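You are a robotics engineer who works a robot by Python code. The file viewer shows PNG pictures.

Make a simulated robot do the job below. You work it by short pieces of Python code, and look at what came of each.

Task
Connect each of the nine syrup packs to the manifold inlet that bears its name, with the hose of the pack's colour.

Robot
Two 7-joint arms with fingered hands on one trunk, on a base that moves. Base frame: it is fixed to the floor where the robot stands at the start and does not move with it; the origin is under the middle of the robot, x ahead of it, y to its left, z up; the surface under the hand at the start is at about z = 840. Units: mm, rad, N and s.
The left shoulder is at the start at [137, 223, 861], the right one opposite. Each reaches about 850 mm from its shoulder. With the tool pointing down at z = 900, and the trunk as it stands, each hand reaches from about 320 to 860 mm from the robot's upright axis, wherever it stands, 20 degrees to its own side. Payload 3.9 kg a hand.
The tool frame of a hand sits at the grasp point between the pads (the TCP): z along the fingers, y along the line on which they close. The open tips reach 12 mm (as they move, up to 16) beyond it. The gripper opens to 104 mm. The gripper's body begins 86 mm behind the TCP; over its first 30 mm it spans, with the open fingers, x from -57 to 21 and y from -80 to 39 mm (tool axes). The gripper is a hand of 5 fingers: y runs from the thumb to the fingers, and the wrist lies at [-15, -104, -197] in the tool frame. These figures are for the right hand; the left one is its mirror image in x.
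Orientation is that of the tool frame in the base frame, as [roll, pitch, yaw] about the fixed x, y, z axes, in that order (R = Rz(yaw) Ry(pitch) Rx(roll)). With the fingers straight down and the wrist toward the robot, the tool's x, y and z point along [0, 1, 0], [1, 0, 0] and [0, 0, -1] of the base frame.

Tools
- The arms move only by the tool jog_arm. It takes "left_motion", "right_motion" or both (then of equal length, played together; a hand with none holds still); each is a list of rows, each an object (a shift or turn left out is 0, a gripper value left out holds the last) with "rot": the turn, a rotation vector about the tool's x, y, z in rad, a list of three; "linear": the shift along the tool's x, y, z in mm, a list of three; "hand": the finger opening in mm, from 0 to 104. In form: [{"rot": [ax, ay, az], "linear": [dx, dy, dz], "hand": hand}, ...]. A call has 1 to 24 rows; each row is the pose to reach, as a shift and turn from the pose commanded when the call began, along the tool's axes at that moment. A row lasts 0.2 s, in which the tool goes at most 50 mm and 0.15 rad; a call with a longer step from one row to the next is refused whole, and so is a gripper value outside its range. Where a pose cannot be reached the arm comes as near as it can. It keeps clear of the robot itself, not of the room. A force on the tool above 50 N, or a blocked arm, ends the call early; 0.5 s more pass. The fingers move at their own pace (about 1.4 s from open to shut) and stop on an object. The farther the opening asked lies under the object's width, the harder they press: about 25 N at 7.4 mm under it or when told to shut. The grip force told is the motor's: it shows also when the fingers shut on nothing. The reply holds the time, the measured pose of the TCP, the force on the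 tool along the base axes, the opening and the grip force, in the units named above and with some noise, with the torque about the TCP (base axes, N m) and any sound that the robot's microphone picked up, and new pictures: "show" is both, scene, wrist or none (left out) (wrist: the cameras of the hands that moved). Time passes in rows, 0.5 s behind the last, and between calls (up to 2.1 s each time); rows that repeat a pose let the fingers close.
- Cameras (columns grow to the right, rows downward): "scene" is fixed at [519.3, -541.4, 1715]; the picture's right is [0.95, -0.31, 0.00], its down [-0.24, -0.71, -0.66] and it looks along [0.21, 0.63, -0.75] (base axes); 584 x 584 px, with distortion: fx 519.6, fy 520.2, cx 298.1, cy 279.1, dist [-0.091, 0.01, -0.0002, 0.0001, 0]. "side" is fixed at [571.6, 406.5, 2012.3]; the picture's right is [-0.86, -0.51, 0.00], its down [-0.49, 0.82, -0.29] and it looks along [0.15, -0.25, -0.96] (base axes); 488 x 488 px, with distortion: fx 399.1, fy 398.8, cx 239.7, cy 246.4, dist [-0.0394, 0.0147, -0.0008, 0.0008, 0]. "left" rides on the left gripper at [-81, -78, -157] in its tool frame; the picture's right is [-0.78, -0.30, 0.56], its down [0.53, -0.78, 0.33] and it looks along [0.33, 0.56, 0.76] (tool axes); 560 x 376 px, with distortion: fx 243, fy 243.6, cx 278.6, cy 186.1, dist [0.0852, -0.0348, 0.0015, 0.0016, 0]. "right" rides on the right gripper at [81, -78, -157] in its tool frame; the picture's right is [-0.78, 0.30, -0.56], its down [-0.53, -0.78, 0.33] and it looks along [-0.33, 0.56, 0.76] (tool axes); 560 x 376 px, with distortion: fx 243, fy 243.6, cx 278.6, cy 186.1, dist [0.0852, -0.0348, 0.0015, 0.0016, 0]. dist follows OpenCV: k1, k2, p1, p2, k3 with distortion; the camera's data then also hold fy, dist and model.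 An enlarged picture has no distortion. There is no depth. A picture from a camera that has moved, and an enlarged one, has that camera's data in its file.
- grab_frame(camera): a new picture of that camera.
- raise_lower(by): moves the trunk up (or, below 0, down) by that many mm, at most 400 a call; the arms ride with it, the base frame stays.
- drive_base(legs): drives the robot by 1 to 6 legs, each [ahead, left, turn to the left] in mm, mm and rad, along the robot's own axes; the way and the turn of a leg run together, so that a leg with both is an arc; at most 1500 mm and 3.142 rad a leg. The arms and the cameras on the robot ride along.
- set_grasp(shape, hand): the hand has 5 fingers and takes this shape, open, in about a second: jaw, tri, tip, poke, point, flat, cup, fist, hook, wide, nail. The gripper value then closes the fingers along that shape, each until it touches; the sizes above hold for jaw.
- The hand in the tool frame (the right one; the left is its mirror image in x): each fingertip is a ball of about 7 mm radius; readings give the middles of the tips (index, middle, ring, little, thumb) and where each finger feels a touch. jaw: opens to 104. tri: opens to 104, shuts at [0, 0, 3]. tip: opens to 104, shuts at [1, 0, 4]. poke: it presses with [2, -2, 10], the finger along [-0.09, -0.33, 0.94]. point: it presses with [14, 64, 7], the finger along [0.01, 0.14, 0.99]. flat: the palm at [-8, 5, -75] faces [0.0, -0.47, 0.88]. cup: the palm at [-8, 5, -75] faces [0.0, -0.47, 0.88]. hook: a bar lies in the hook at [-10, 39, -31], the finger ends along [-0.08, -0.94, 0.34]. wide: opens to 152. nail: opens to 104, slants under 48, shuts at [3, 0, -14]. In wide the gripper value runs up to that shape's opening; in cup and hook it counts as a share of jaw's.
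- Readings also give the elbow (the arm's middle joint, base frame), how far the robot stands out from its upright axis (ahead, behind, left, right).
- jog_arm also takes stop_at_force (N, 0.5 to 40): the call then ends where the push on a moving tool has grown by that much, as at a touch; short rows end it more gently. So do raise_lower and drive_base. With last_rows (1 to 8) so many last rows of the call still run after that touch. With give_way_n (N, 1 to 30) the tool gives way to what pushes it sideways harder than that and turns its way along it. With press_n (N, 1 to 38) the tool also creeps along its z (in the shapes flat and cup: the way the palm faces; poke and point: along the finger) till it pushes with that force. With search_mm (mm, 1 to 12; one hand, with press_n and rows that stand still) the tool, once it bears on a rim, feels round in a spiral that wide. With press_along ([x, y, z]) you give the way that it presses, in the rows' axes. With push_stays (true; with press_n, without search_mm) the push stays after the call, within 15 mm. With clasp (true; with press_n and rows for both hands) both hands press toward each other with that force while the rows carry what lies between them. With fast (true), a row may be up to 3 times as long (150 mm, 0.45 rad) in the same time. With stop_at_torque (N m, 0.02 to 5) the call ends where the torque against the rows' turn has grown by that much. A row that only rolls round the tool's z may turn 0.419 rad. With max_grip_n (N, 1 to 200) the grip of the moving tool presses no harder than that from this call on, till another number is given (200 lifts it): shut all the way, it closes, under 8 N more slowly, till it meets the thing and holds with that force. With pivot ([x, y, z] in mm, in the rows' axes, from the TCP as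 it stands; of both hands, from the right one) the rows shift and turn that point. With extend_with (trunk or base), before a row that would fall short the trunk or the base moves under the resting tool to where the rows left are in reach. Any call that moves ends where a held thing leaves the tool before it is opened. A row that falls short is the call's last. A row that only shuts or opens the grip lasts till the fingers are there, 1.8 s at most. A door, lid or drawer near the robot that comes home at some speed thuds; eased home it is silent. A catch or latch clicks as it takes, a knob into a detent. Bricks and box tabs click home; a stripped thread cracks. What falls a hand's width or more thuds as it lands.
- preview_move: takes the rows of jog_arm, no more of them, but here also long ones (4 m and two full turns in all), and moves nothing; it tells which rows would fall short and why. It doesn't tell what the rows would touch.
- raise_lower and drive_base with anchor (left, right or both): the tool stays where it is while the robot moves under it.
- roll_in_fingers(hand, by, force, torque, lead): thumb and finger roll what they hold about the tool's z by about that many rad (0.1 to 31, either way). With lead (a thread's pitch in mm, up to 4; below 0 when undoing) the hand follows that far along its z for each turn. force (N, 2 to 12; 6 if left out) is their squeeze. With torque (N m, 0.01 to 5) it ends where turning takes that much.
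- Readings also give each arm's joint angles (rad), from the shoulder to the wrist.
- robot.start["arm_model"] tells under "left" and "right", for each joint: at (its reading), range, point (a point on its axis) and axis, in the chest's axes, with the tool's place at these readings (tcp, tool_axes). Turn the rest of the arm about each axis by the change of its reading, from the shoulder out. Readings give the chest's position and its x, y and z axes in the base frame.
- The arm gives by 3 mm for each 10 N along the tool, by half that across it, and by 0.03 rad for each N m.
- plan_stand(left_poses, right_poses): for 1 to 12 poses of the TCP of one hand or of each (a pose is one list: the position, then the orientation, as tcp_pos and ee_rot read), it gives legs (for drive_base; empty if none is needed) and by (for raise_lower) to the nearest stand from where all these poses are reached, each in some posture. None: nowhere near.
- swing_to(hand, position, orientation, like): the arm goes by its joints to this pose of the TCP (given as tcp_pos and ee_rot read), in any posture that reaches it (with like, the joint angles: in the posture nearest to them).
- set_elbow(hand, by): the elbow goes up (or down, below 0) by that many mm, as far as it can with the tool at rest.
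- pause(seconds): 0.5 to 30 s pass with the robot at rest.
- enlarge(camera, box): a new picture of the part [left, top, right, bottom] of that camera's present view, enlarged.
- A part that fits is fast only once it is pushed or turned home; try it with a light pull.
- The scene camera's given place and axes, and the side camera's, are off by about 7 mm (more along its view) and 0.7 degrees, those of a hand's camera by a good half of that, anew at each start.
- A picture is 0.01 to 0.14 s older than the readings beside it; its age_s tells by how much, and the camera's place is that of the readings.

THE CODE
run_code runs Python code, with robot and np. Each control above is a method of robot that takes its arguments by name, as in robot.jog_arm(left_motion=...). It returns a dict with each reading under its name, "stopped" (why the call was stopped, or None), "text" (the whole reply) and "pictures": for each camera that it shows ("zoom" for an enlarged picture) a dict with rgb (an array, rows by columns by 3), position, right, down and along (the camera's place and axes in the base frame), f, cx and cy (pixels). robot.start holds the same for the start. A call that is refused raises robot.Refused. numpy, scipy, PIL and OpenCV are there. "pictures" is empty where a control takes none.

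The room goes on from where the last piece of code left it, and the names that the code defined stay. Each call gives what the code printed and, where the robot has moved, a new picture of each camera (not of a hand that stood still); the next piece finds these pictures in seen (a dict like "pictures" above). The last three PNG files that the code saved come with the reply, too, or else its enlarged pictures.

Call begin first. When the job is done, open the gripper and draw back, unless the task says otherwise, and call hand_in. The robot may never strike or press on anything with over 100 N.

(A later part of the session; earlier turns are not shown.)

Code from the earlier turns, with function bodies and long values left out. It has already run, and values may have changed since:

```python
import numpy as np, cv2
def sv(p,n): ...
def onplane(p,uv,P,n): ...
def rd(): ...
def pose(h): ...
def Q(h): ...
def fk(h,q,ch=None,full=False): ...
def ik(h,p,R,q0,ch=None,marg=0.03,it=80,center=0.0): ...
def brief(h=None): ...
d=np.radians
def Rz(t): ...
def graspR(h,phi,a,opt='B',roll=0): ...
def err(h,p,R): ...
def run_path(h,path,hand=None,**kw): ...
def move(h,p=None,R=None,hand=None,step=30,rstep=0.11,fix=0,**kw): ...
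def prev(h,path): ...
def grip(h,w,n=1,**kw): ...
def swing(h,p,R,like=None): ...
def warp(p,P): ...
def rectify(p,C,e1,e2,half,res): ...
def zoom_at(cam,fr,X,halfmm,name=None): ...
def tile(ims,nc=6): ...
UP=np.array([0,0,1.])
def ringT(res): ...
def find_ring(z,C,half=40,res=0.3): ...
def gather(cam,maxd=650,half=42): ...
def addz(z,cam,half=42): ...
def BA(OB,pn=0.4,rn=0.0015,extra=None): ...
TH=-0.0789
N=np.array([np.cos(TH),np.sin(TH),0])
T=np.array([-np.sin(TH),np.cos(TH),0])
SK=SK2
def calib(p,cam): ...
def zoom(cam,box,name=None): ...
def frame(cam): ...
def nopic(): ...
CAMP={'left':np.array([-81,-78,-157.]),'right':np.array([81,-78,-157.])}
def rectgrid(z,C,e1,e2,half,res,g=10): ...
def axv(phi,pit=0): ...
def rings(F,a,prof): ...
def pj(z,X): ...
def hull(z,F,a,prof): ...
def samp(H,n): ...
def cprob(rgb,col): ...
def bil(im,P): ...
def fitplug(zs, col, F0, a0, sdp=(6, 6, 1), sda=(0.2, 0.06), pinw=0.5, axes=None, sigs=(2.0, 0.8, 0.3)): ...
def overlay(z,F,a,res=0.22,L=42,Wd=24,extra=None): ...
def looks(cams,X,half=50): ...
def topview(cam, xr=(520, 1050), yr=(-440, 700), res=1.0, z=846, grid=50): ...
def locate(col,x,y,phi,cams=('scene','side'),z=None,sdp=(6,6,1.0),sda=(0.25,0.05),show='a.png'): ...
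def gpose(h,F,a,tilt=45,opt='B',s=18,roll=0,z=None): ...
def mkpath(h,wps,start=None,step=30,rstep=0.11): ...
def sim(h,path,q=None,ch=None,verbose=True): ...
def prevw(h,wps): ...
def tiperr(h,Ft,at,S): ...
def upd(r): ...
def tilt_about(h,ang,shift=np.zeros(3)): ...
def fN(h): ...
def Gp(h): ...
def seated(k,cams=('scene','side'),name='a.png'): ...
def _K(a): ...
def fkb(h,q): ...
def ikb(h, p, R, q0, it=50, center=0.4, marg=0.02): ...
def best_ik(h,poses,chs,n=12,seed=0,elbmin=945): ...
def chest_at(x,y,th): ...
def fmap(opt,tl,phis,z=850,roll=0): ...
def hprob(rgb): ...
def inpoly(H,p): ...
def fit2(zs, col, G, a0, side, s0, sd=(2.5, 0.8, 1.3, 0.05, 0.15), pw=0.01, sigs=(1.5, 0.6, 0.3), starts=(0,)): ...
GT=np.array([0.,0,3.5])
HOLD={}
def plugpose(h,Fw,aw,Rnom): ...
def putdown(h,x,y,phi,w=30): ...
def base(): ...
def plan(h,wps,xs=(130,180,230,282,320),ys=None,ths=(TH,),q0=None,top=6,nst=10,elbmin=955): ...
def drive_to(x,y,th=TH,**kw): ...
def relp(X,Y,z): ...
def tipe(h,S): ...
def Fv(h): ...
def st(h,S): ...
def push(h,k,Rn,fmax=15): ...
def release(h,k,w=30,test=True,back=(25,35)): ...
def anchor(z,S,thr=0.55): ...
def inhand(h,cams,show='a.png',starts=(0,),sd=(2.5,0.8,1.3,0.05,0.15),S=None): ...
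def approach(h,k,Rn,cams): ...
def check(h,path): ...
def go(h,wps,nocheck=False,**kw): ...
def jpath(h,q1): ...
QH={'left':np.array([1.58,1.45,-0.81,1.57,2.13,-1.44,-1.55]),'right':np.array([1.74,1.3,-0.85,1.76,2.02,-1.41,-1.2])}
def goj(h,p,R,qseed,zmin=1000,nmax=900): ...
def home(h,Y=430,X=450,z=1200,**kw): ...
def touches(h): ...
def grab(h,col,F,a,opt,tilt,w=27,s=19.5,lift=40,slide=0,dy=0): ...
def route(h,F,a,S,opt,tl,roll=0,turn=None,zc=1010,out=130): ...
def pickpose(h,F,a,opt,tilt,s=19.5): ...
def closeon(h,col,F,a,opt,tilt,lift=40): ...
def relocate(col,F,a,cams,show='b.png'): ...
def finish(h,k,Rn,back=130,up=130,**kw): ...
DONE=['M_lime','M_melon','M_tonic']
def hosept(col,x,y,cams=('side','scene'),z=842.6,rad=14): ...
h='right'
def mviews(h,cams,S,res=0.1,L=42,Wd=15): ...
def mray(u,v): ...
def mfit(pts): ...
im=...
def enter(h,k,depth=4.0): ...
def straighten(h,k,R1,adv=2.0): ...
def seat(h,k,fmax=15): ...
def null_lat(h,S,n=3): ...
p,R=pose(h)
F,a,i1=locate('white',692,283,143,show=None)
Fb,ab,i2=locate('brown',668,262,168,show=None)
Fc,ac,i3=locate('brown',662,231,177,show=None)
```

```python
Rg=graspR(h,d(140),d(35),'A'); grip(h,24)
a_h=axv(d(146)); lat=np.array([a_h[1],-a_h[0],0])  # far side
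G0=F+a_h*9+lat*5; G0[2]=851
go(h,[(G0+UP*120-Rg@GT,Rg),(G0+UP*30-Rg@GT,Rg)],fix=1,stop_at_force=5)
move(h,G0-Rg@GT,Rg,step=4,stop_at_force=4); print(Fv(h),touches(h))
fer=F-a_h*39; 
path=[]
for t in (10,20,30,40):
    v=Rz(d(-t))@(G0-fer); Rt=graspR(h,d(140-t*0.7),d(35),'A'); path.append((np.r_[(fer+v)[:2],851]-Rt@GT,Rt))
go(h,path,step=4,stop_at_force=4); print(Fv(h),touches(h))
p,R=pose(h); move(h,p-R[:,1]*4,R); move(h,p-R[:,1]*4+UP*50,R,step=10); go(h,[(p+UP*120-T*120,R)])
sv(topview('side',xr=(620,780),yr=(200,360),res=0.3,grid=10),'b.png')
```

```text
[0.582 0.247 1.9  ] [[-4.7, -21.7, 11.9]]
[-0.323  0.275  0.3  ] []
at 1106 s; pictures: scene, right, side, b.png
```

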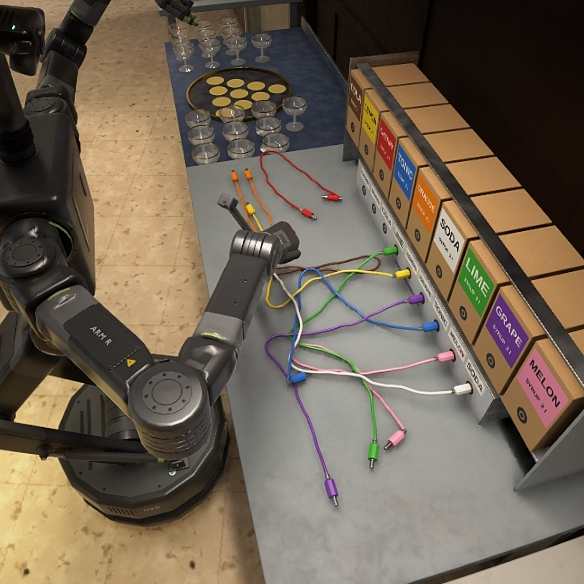

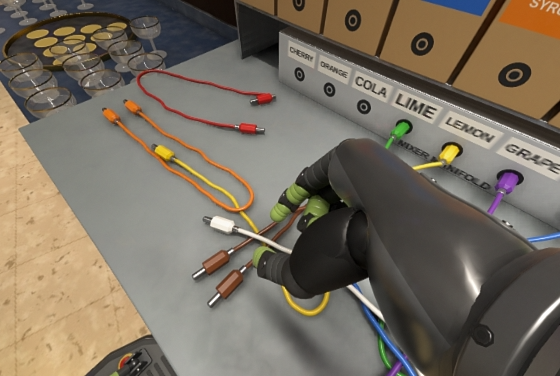

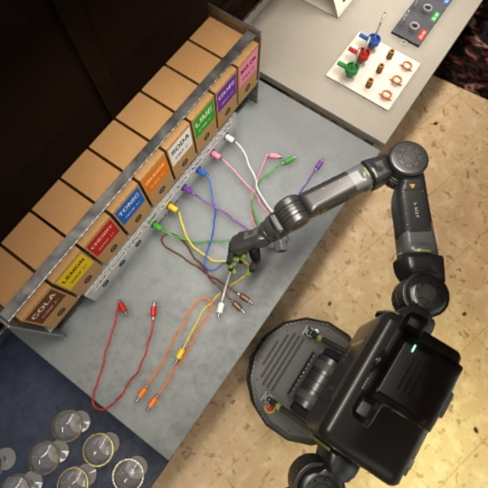

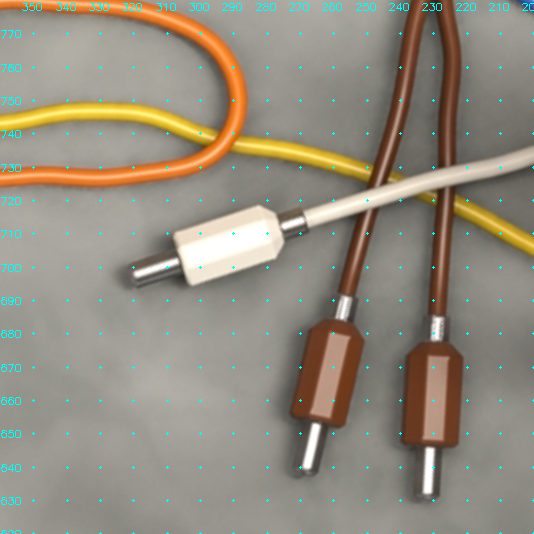

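```python
F,a,i1=locate('white',707,292,108,cams=('right','side'),show='b.png')
S=SK['P_soda']; w=route(h,F,a,S,'B',47,0,zc=980); plan(h,w,xs=(292,320),ys=(250,300,350),q0=QH[h],top=3)
pg,Rg=pickpose(h,F,a,'B',47,s=21)
```

```text
white F [701.31  307.336 848.307] C [706.543 292.232 849.011] phi 109.1 pit -2.5 [0.578 0.466]
[320.   250.    -0.08] m 0.17 [ 1.4   0.15 -1.37  1.16  2.27 -1.8  -2.72] -> [ 1.47  0.77 -1.22  1.38  1.67 -0.8  -1.39]
[320.   300.    -0.08] m 0.14 [ 1.4   0.28 -1.37  1.24  2.29 -1.83 -2.75] -> [ 1.43  0.82 -1.15  1.3   1.77 -0.86 -1.55]
[291.9  300.3   -0.05] m 0.09 [ 1.42  0.26 -1.38  1.11  2.28 -1.88 -2.81] -> [ 1.45  0.79 -1.15  1.18  1.8  -0.88 -1.62]
at 1106 s; pictures: b.png
```

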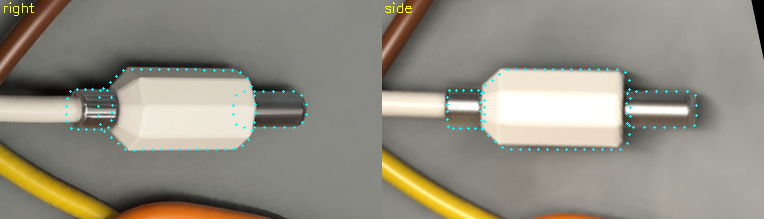

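```python
sc_=calib(seen['scene'],'scene'); print('pack top',onplane(sc_,(532,342),S,N),onplane(sc_,(352,69),S,N))
pg,Rg=pickpose(h,F,a,'A',32,s=21)
go(h,[(pg+UP*45,Rg)],stop_at_force=5)
ok=grab(h,'white',F,a,'A',32,w=24,s=21)
if ok:
    inhand(h,('right','side'),show='b.png')
    Rn=graspR(h,TH,d(32),'A',d(25))
    go(h,[([725,240,980],graspR(h,d(100),d(32),'A')),([780,100,1040],graspR(h,d(55),d(32),'A',d(12))),plugpose(h,S-N*110+UP*30,N,Rn)],stop_at_force=5)
    go('left',[([780,380,1150],graspR('left',TH-0.3,d(45)))])
    brief(h)
```

```text
pack top [ 975.103 -258.133 1119.889] [1040.12   564.189 1135.08 ]
at grasp [-0.9  1.8  0.6] [-0.7, -1.2, 2.0] []
closed w 9.6 g 25.4 F [0.6, -1.2, 0.3] [[0.8, 9.8, 3.7], [-0.3, -7.9, 2.5]]
lifted w 9.5 g 24.9 F [0.9, -0.1, 0.3] [[0.8, 9.6, 4.2], [0.4, -7.4, 3.0]]
inhand s 18.4 off [ 1.2  0.8 -1.9] tilt 31.9 yaw -3.0 tip [29.5 -1.  19.2] [ 0.23 -0.01]
right p [866.4, 12.6, 1024.9] rot [-2.646, -0.479, -0.383] F [-0.2, 0.1, -0.2] w 9.5 g 24.3 q [1.742, 0.777, -1.506, 1.658, 1.159, -1.67, 2.765] elb [539.7, -150.0, 1175.4]
at 1142 s; pictures: scene, right, left, side, b.png
```

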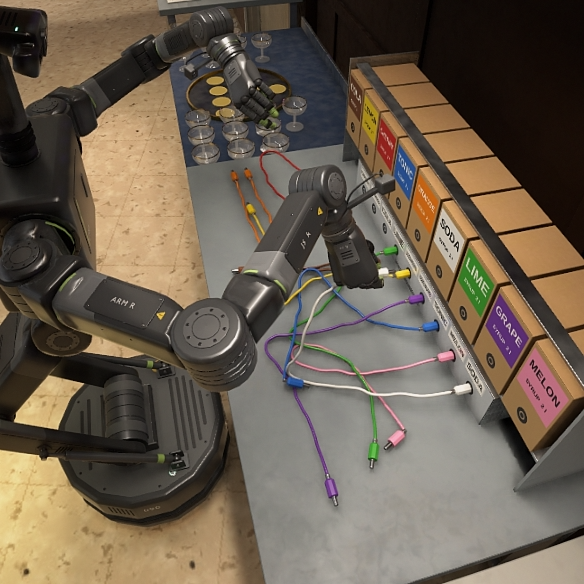

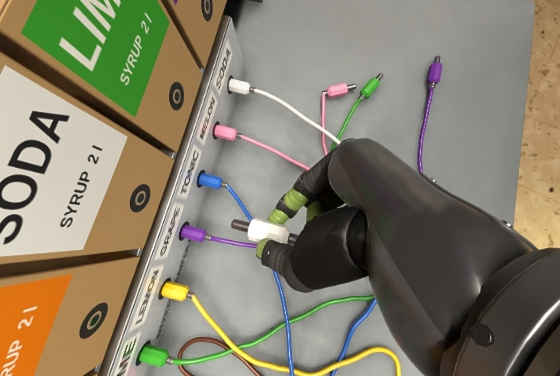

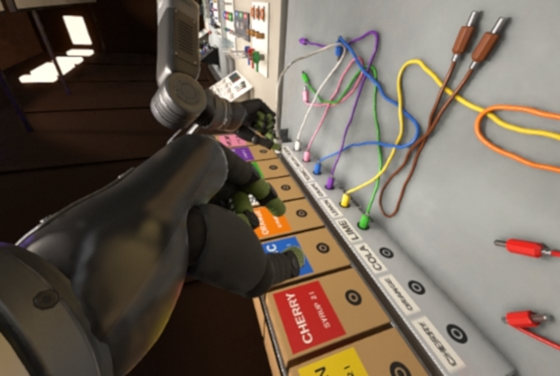

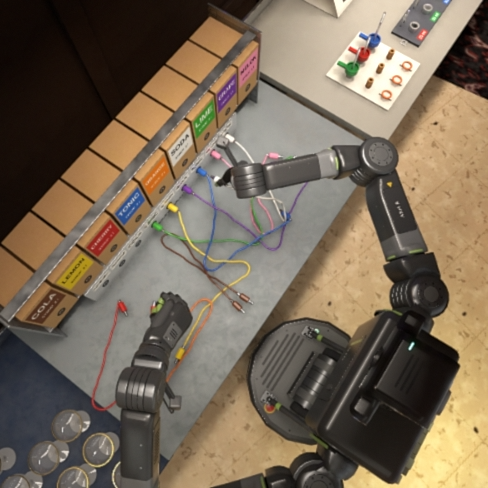

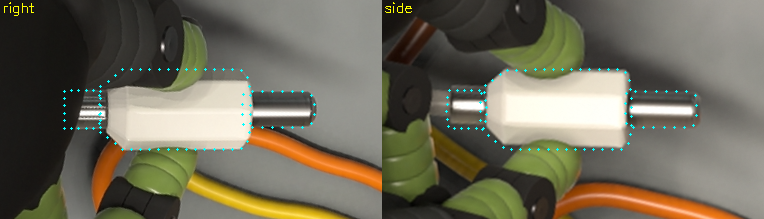

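```python
go(h,[plugpose(h,S-N*40,N,Rn)],stop_at_force=5,fix=1)
inhand(h,('right','scene','side','left'),show=None,starts=(-0.3,-0.15,0,0.15,0.3),sd=(2.5,1.2,1.5,0.06,0.4),S=S)
go(h,[plugpose(h,S-N*22,N,Rn)],step=8,stop_at_force=5,fix=1)
inhand(h,('right','scene','side','left'),show=None,starts=(-0.1,0,0.1),sd=(2,1.0,1.2,0.05,0.2),S=S); st(h,S)
sv(mviews(h,('right','scene','side','left'),S,res=0.12),'a.png')
p,R=plugpose(h,S,N,Rn); c=p+R@CAMP[h]; print('cam seated: N-dist',992.5-c@N,'z',c[2])
```

```text
anchor [('right', 1.5), ('scene', 0.2), ('side', 0.5), ('left', 0.6)]
inhand s 16.2 off [ 0.8 -1.1 -1. ] tilt 40.7 yaw -0.6 tip [24.5 -1.4 22.9] [ 0.11 -0.02  0.12 -0.1 ]
anchor [('right', 1.9), ('scene', 0.2), ('side', 0.5), ('left', 0.7)]
inhand s 16.4 off [ 1.9 -2.  -1.5] tilt 48.2 yaw 3.7 tip [22.7 -0.  25.3] [ 0.   -0.07 -0.08 -0.17]
  tip [-7.2 -1.3 -2.3] [-1.1 -8.8] F [ 0.  -0.  -0.6] w 9.5 g 25.4 
[array([-1.7, -0.4, -0.7]), array([0. , 0.1, 0.1]), array([ 0.5, -0.2,  0.3]), array([-0.6, -0.2, -0.4])]
cam seated: N-dist 87.1419721075772 z 1174.0817567169538
at 1151 s; pictures: scene, right, side, a.png
```

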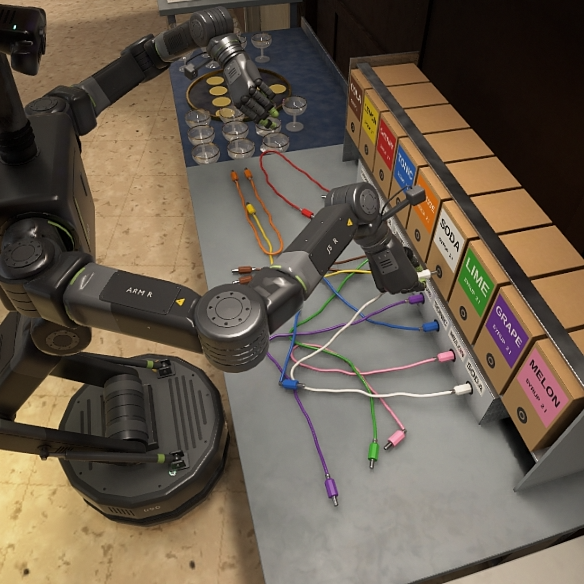

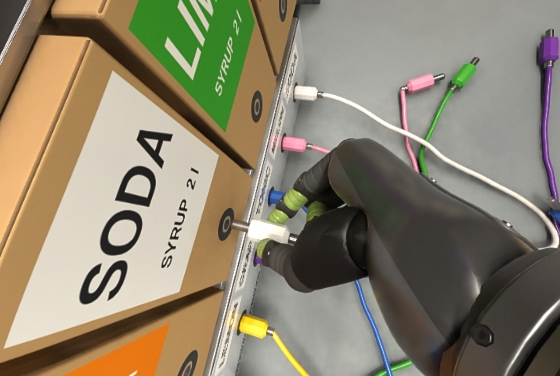

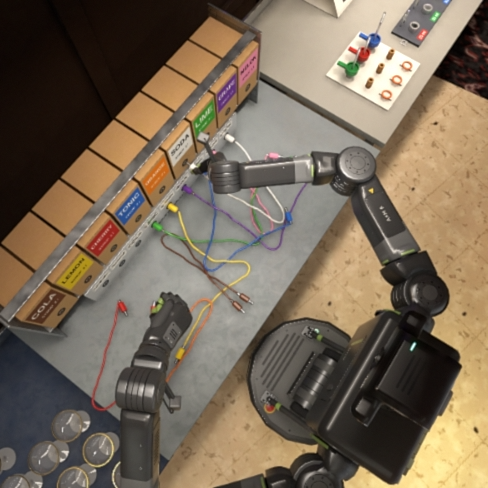

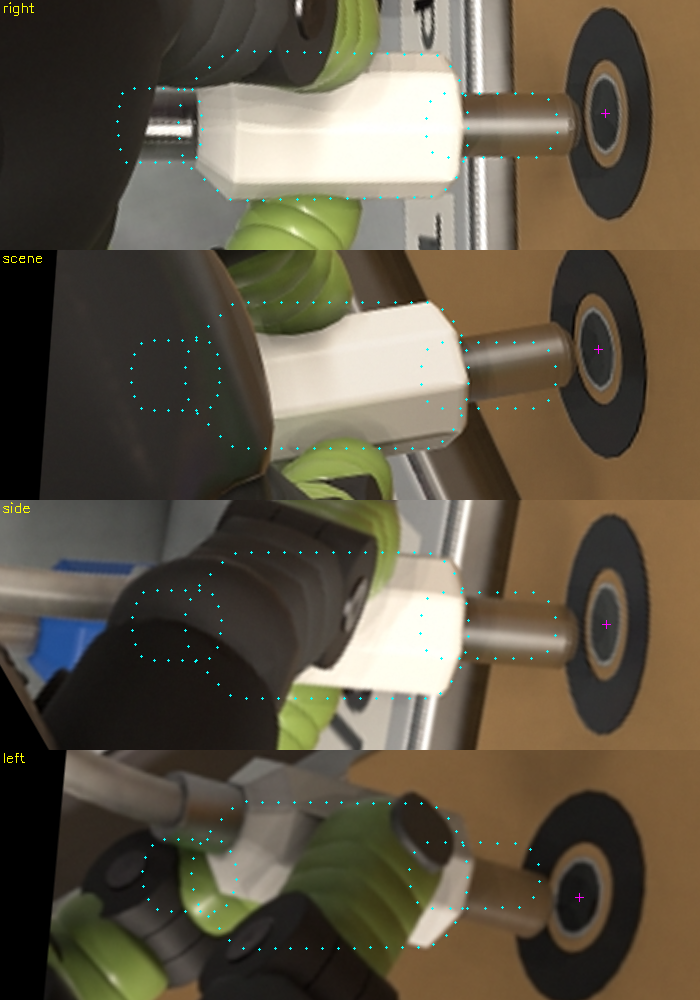

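```python
mfit([(None,480,125),(15,568,125),(None,175,125),(None,480,369),(15,562,354),(None,480,628),(15,565,634),(None,485,886),(None,535,900),(-36,205,808)])
at=HOLD[h]['at']; print(np.degrees(np.arctan2(at[2],abs(at[0]))))
p,R=plugpose(h,S,N,Rn); c=p+R@CAMP[h]; print('cam seated: N-dist',992.5-c@N,'z',c[2])
go(h,[plugpose(h,S-N*21,N,Rn)],step=4,rstep=0.05,stop_at_force=5,fix=2); rd(); st(h,S)
sv(mviews(h,('right','scene','side','left'),S,res=0.12),'a.png')
```

```text
res 0.83
Ft [13.964 -1.028 15.614] at [ 0.807 -0.02   0.59 ]
  tip [-5.2 -1.3  0.9] [-1.6  4.2] F [ 0.   0.1 -0.4] w 9.5 g 25.2 
36.196585255536654
cam seated: N-dist 46.349103088517495 z 1189.439104975952
  tip [-4.4 -0.4  1.3] [ 0.5 -0.3] F [-0.1 -0.  -0.5] w 9.5 g 25.3 
[array([-0.8, -0.3, -0.3]), array([0. , 0.1, 0.1]), array([ 0.5, -0.2,  0.3]), array([-0.6, -0.2, -0.5])]
at 1154 s; pictures: scene, right, side, a.png
```

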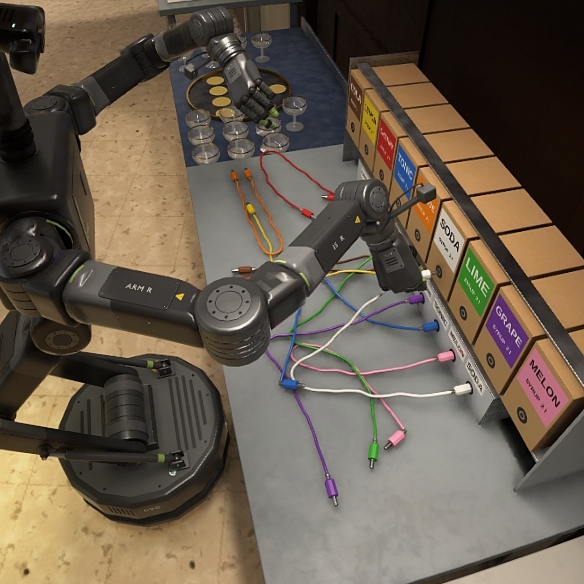

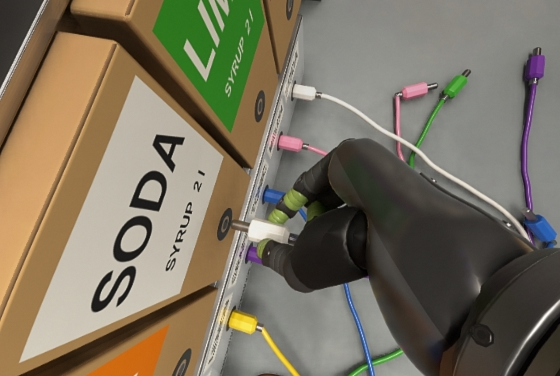

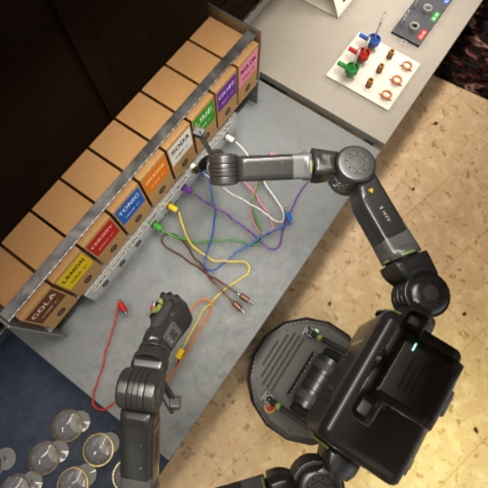

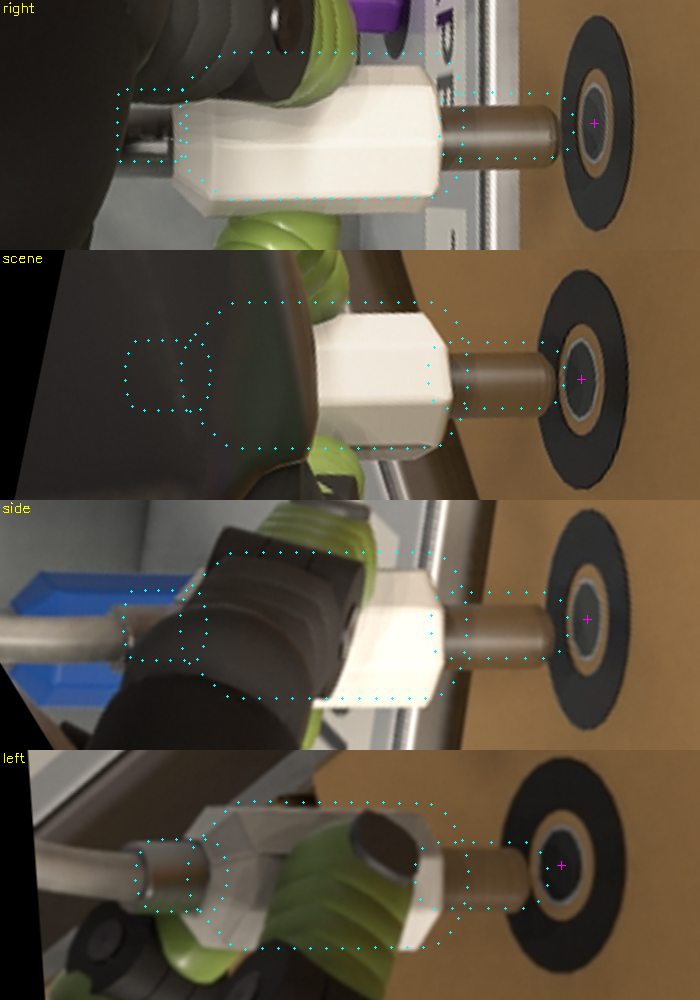

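```python
mfit([(None,480,136),(15,551,136),(None,150,138),(None,480,385),(15,546,384),(None,480,637),(15,546,636),(None,480,880),(15,520,880),(-36,180,876)])
ok=enter(h,'P_soda',depth=6)
if ok: ok=seat(h,'P_soda')
seated('P_soda',('right','scene','side'),'a.png')
```

```text
res 1.3
Ft [13.413  0.177 14.608] at [ 0.808 -0.005  0.59 ]
  tip [-5.3 -1.9  1.1] [-0.3 -0.6] F [ 0.2  0.1 -0.6] w 9.5 g 24.8 
  tip [-6.5 -0.1 -1.9] [-0.3 -0.6] F [-0.2 -0.1 -0.2] w 9.7 g 25.0 
  tip [ 4.6 -0.6 -1. ] [-0.4 -0.6] F [-3.6  0.2 -0.4] w 9.7 g 25.1 
  tip [ 9.  -1.2 -2.6] [-0.4 -0.6] F [-5.2 -0.7  0.2] w 9.7 g 24.5 
  tip [10.1 -0.2 -1.8] [-0.4 -0.7] F [-8.1 -0.7  1.2] w 9.7 g 25.4 
  tip [12.4 -0.7 -2.2] [-0.6 -0.5] F [-13.5  -0.7   1.1] w 9.7 g 25.4 
  tip [16.5  0.1 -1.3] [-0.5 -0.6] F [-14.5  -0.6  -0.3] w 9.7 g 25.2 snap
snap True
at 1167 s; pictures: scene, right, side, a.png
```

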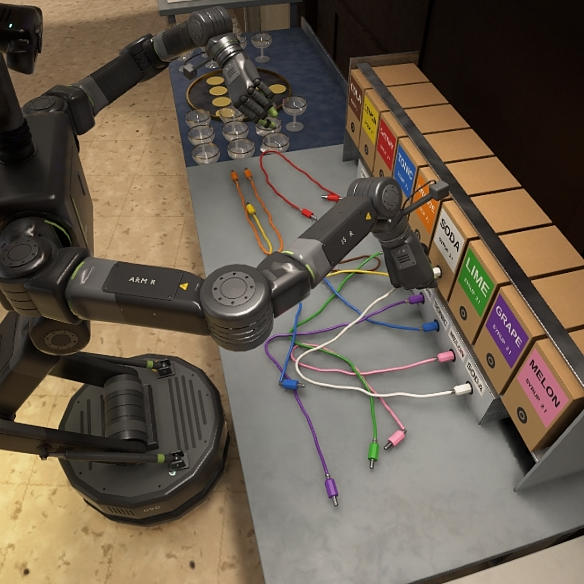

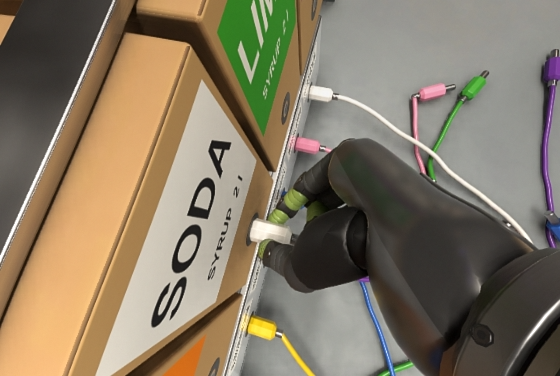

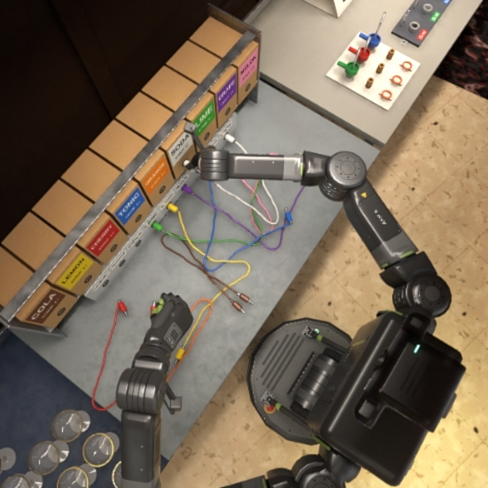

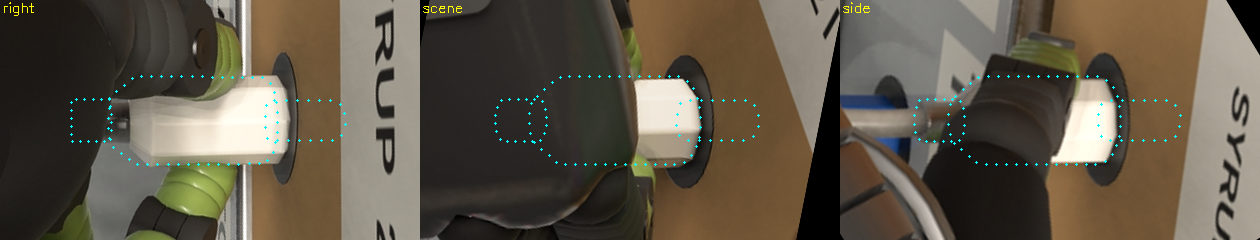

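```python
release('right','P_soda'); DONE.append('P_soda')
p,R=pose('right')
go('right',[(p-N*130+UP*100,R)])
brief()
seated('P_soda')
```

```text
SHORT right [4.984 0.001]
pull test
  tip [14.7  1.3  1.3] [-0.4 -0.1] F [ 3.5  1.5 -2.5] w 9.4 g 24.8 
left p [781.8, 380.9, 1150.4] rot [-3.132, -0.789, -0.383] F [0.7, 0.8, -0.1] w 26.1 g 0.0 q [1.602, 0.894, -1.028, 1.909, 1.815, -1.098, -1.117] elb [562.2, 751.9, 1150.8]
right p [809.1, 1.9, 1130.5] rot [-2.62, -0.555, -0.39] F [0.2, -0.3, 1.2] w 30.1 g 0.0 q [1.874, 0.885, -1.363, 1.843, 1.243, -1.861, 2.775] elb [507.5, -178.6, 1209.1]
at 1176 s; pictures: scene, right, side, a.png
```

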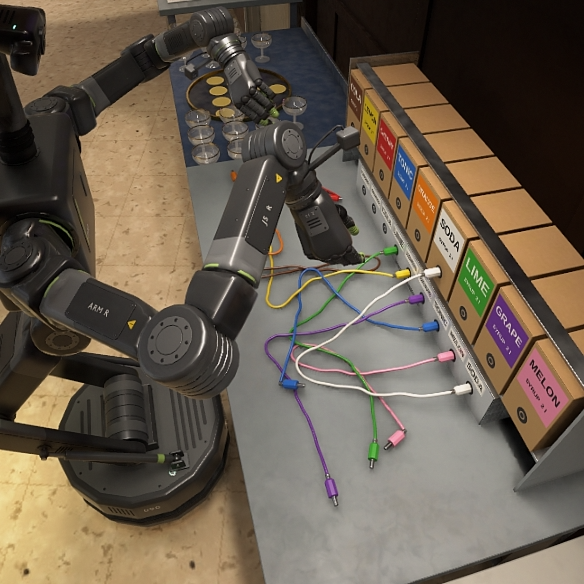

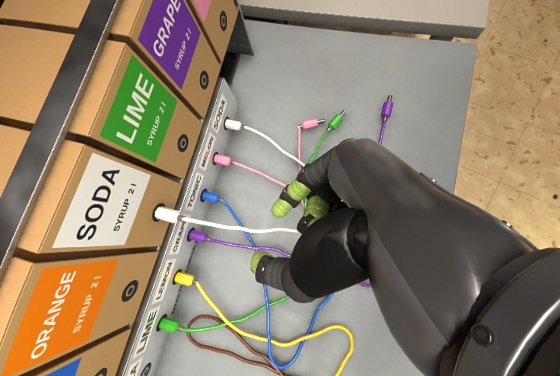

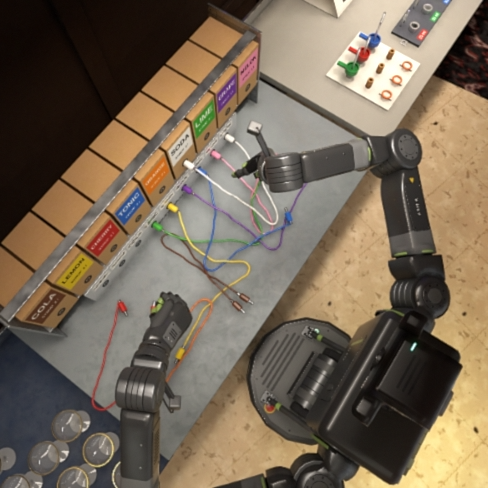

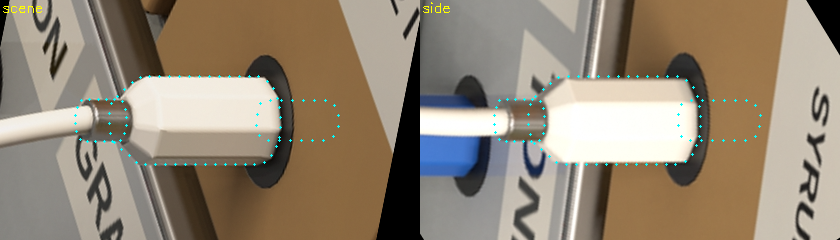

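```python
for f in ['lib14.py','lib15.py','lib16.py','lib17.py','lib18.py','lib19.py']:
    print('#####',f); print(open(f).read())
import inspect
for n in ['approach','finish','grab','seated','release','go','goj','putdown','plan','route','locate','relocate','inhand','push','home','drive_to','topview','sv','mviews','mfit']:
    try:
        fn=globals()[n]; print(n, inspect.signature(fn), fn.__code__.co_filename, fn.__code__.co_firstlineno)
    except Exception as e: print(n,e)
```

```text
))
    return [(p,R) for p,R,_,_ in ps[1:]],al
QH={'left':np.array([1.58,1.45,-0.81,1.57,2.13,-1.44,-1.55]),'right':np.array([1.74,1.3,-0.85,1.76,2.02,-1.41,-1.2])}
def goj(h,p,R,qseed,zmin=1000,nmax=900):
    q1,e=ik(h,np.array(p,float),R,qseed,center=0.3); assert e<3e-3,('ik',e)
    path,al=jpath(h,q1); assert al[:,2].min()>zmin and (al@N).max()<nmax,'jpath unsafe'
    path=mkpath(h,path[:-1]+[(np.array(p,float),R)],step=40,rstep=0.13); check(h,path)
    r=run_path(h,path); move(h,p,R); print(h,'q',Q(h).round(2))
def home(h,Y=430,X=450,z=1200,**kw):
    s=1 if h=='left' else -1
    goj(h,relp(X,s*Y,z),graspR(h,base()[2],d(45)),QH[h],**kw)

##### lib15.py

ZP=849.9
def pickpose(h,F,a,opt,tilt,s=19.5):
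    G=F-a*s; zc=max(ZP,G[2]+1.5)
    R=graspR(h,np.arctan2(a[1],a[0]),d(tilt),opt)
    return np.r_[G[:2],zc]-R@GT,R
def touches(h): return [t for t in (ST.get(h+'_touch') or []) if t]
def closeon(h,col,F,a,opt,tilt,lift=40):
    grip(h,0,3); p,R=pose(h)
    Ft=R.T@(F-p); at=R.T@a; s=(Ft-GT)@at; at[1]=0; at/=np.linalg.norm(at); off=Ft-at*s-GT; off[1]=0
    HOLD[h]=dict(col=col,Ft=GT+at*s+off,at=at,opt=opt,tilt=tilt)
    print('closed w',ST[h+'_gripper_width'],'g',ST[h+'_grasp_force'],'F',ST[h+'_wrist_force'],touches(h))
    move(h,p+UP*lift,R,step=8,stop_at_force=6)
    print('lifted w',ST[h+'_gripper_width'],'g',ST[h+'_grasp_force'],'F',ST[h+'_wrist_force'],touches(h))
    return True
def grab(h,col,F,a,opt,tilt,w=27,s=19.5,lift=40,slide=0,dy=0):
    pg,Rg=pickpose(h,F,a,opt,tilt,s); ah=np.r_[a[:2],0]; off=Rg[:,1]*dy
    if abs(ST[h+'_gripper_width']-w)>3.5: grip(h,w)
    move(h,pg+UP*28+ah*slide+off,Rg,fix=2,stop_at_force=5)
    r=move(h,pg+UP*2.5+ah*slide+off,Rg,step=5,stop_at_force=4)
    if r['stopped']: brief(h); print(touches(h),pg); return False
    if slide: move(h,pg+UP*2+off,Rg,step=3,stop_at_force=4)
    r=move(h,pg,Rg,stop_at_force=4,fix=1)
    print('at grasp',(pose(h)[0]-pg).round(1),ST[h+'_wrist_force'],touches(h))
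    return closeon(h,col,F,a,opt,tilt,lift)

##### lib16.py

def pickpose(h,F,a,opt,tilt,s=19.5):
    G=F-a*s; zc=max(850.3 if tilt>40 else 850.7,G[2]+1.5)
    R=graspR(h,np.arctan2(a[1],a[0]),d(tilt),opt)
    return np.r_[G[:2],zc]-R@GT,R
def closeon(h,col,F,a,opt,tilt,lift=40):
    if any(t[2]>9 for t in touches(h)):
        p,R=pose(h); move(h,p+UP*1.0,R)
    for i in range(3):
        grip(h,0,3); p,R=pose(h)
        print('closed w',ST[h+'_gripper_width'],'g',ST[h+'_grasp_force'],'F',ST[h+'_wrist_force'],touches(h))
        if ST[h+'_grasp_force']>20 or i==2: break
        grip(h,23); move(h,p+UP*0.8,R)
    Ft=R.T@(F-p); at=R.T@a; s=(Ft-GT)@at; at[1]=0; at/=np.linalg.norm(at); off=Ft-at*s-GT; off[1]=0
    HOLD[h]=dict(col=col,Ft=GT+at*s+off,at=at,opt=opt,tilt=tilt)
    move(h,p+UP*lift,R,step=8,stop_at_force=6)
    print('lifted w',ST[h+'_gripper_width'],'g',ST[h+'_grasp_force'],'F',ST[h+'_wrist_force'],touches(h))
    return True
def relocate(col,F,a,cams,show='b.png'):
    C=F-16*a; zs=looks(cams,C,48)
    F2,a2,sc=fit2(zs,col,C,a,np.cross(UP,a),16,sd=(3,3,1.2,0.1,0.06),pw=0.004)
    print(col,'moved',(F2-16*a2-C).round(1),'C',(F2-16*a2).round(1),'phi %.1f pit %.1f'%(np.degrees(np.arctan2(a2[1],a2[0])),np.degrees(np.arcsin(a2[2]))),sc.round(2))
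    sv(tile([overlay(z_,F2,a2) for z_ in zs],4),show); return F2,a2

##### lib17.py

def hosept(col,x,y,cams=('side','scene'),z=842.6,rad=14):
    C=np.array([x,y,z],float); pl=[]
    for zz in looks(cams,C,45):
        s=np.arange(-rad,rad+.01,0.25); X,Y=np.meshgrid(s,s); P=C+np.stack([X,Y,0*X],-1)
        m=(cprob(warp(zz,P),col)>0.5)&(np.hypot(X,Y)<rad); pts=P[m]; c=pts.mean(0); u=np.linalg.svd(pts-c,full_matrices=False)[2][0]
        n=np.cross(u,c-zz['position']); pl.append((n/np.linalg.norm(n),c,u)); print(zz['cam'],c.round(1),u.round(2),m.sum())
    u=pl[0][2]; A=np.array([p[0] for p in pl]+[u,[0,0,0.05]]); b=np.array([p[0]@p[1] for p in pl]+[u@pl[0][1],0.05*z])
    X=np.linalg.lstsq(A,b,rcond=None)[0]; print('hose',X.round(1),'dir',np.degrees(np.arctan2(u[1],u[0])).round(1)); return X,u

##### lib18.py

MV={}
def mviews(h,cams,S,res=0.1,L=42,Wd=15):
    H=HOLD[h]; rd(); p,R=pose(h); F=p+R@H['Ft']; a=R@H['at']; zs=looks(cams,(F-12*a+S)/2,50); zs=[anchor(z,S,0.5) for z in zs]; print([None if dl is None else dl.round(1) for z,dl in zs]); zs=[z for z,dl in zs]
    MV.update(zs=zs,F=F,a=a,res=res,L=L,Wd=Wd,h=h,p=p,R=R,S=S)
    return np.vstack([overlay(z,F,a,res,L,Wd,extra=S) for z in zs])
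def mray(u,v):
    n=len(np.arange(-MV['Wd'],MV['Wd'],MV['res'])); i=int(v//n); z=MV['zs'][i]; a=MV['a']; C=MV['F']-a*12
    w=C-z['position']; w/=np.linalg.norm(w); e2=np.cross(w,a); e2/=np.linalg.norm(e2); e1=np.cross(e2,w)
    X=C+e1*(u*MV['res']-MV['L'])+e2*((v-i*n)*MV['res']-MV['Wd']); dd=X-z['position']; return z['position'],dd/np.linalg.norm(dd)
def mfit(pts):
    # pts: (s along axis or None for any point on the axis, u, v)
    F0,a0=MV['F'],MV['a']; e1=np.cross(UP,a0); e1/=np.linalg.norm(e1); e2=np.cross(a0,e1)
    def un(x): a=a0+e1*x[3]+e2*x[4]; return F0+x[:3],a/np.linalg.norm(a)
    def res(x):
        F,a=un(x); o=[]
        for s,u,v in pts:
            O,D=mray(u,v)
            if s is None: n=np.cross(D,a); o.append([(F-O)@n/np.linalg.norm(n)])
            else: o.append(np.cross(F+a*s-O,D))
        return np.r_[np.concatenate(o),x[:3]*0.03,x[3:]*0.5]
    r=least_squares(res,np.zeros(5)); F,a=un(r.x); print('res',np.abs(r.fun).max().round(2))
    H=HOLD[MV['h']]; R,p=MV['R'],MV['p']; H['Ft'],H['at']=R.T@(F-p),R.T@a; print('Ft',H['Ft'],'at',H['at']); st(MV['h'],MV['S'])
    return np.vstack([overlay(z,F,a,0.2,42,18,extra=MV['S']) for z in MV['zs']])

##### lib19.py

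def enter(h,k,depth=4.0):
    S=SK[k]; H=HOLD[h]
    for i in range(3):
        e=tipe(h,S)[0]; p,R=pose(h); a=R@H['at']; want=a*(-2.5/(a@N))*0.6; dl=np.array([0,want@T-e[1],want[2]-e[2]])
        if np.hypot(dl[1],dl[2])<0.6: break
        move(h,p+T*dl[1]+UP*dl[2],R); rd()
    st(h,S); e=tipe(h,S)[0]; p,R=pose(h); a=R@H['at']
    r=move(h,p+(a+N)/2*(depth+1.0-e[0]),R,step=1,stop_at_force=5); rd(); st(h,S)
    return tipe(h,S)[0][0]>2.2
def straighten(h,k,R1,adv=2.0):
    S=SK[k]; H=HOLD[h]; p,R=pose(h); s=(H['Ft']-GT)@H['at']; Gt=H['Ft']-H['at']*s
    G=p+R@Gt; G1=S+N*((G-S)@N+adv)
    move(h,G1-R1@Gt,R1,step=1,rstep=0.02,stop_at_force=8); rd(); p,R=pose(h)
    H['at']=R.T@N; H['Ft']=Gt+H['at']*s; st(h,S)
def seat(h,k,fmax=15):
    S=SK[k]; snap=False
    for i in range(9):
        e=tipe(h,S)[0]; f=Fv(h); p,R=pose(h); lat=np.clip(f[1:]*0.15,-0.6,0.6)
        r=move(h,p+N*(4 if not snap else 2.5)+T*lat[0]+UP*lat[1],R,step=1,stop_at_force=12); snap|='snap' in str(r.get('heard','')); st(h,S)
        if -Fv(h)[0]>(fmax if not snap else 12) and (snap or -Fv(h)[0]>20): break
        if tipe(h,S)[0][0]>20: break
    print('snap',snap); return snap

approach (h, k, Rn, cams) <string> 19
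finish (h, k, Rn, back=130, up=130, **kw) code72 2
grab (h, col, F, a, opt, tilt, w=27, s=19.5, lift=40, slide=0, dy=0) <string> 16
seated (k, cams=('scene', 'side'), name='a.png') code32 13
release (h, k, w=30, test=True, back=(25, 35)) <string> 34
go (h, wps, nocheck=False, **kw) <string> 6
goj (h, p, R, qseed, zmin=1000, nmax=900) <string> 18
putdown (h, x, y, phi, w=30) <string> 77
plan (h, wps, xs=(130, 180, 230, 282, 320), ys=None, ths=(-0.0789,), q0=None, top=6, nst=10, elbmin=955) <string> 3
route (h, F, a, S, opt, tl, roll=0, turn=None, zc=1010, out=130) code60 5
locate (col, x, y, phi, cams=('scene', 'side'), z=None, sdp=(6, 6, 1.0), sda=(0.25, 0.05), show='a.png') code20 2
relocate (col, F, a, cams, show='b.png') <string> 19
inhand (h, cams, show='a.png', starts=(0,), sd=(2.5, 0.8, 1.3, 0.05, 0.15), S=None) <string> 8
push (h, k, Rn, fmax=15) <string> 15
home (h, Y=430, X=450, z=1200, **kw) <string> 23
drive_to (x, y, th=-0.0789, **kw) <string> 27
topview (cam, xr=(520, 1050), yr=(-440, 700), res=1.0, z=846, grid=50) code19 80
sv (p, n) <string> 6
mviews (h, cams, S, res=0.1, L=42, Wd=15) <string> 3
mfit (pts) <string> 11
at 1176 s; pictures: none, as the robot has not moved
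```

```python
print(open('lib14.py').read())
home('right'); 
home('left',Y=480,X=350)
im=topview('side'); sv(im,'a.png')
im=topview('scene'); sv(im,'b.png')
```

```text
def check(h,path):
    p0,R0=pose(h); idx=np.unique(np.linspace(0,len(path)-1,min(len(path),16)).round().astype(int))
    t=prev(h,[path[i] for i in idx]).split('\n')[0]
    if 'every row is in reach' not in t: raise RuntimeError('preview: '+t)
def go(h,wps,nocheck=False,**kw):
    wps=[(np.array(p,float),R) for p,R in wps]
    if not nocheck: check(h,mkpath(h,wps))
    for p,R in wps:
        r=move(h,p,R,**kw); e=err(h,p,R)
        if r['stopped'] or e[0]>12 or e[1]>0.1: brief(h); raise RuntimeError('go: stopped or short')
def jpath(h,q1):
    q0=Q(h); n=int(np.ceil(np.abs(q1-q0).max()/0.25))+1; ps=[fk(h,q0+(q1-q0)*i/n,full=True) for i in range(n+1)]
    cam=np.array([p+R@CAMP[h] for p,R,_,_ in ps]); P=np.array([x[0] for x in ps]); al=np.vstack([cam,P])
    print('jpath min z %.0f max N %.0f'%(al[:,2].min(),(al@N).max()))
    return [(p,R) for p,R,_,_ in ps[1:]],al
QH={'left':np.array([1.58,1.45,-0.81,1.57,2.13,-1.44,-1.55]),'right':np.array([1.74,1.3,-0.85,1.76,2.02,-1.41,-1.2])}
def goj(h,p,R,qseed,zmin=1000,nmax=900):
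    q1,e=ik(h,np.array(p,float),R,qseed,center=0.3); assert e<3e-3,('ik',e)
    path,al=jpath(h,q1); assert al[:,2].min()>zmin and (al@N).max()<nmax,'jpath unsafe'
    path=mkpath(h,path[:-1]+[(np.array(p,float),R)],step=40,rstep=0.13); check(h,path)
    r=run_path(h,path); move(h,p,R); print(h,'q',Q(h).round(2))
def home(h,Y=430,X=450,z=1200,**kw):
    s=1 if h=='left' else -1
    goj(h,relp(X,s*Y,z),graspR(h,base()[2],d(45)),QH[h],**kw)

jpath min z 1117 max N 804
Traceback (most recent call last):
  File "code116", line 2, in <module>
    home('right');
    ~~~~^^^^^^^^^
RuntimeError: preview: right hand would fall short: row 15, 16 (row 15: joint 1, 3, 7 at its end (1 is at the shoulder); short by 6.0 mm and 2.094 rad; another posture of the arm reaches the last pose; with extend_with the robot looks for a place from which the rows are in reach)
at 1176 s; pictures: scene, side
```

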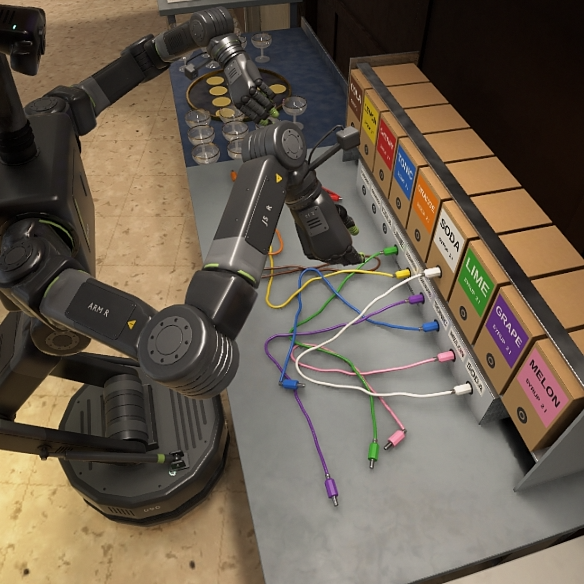

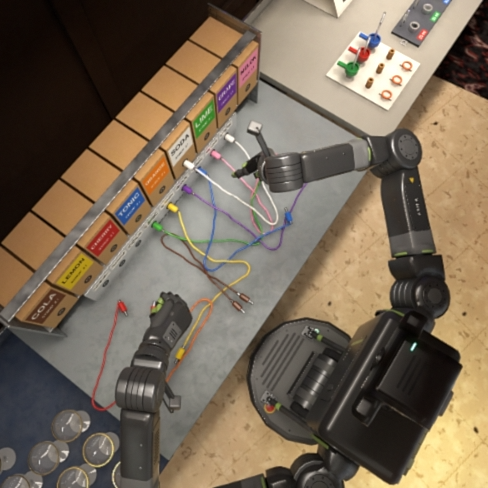

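```python
def goj2(h,p,R,qseed,**kw):
    q1,e=ik(h,np.array(p,float),R,qseed,center=0.3); assert e<3e-3,('ik',e)
    q0=Q(h)
    if np.abs(q1-q0).max()>2.2:
        qm=(q0+q1)/2; pm,Rm=fk(h,qm,full=True)[:2]
        goj(h,pm,Rm,qm,**kw)
    goj(h,p,R,q1,**kw)
def home(h,Y=430,X=450,z=1200,**kw):
    s=1 if h=='left' else -1
    goj2(h,relp(X,s*Y,z),graspR(h,base()[2],d(45)),QH[h],**kw)
home('right'); 
home('left',Y=480,X=350)
im=topview('side'); sv(im,'a.png')
im=topview('scene'); sv(im,'b.png')
```

```text
jpath min z 1116 max N 804
right q [ 1.75  1.16 -1.14  1.71  1.69 -1.62  0.62]
jpath min z 1127 max N 730
right q [ 1.56  1.42 -0.81  1.57  2.11 -1.44 -1.54]
jpath min z 1151 max N 748
left q [ 1.59  1.74 -0.86  1.63  2.34 -1.51 -1.7 ]
at 1192 s; pictures: scene, right, left, side, a.png, b.png
```

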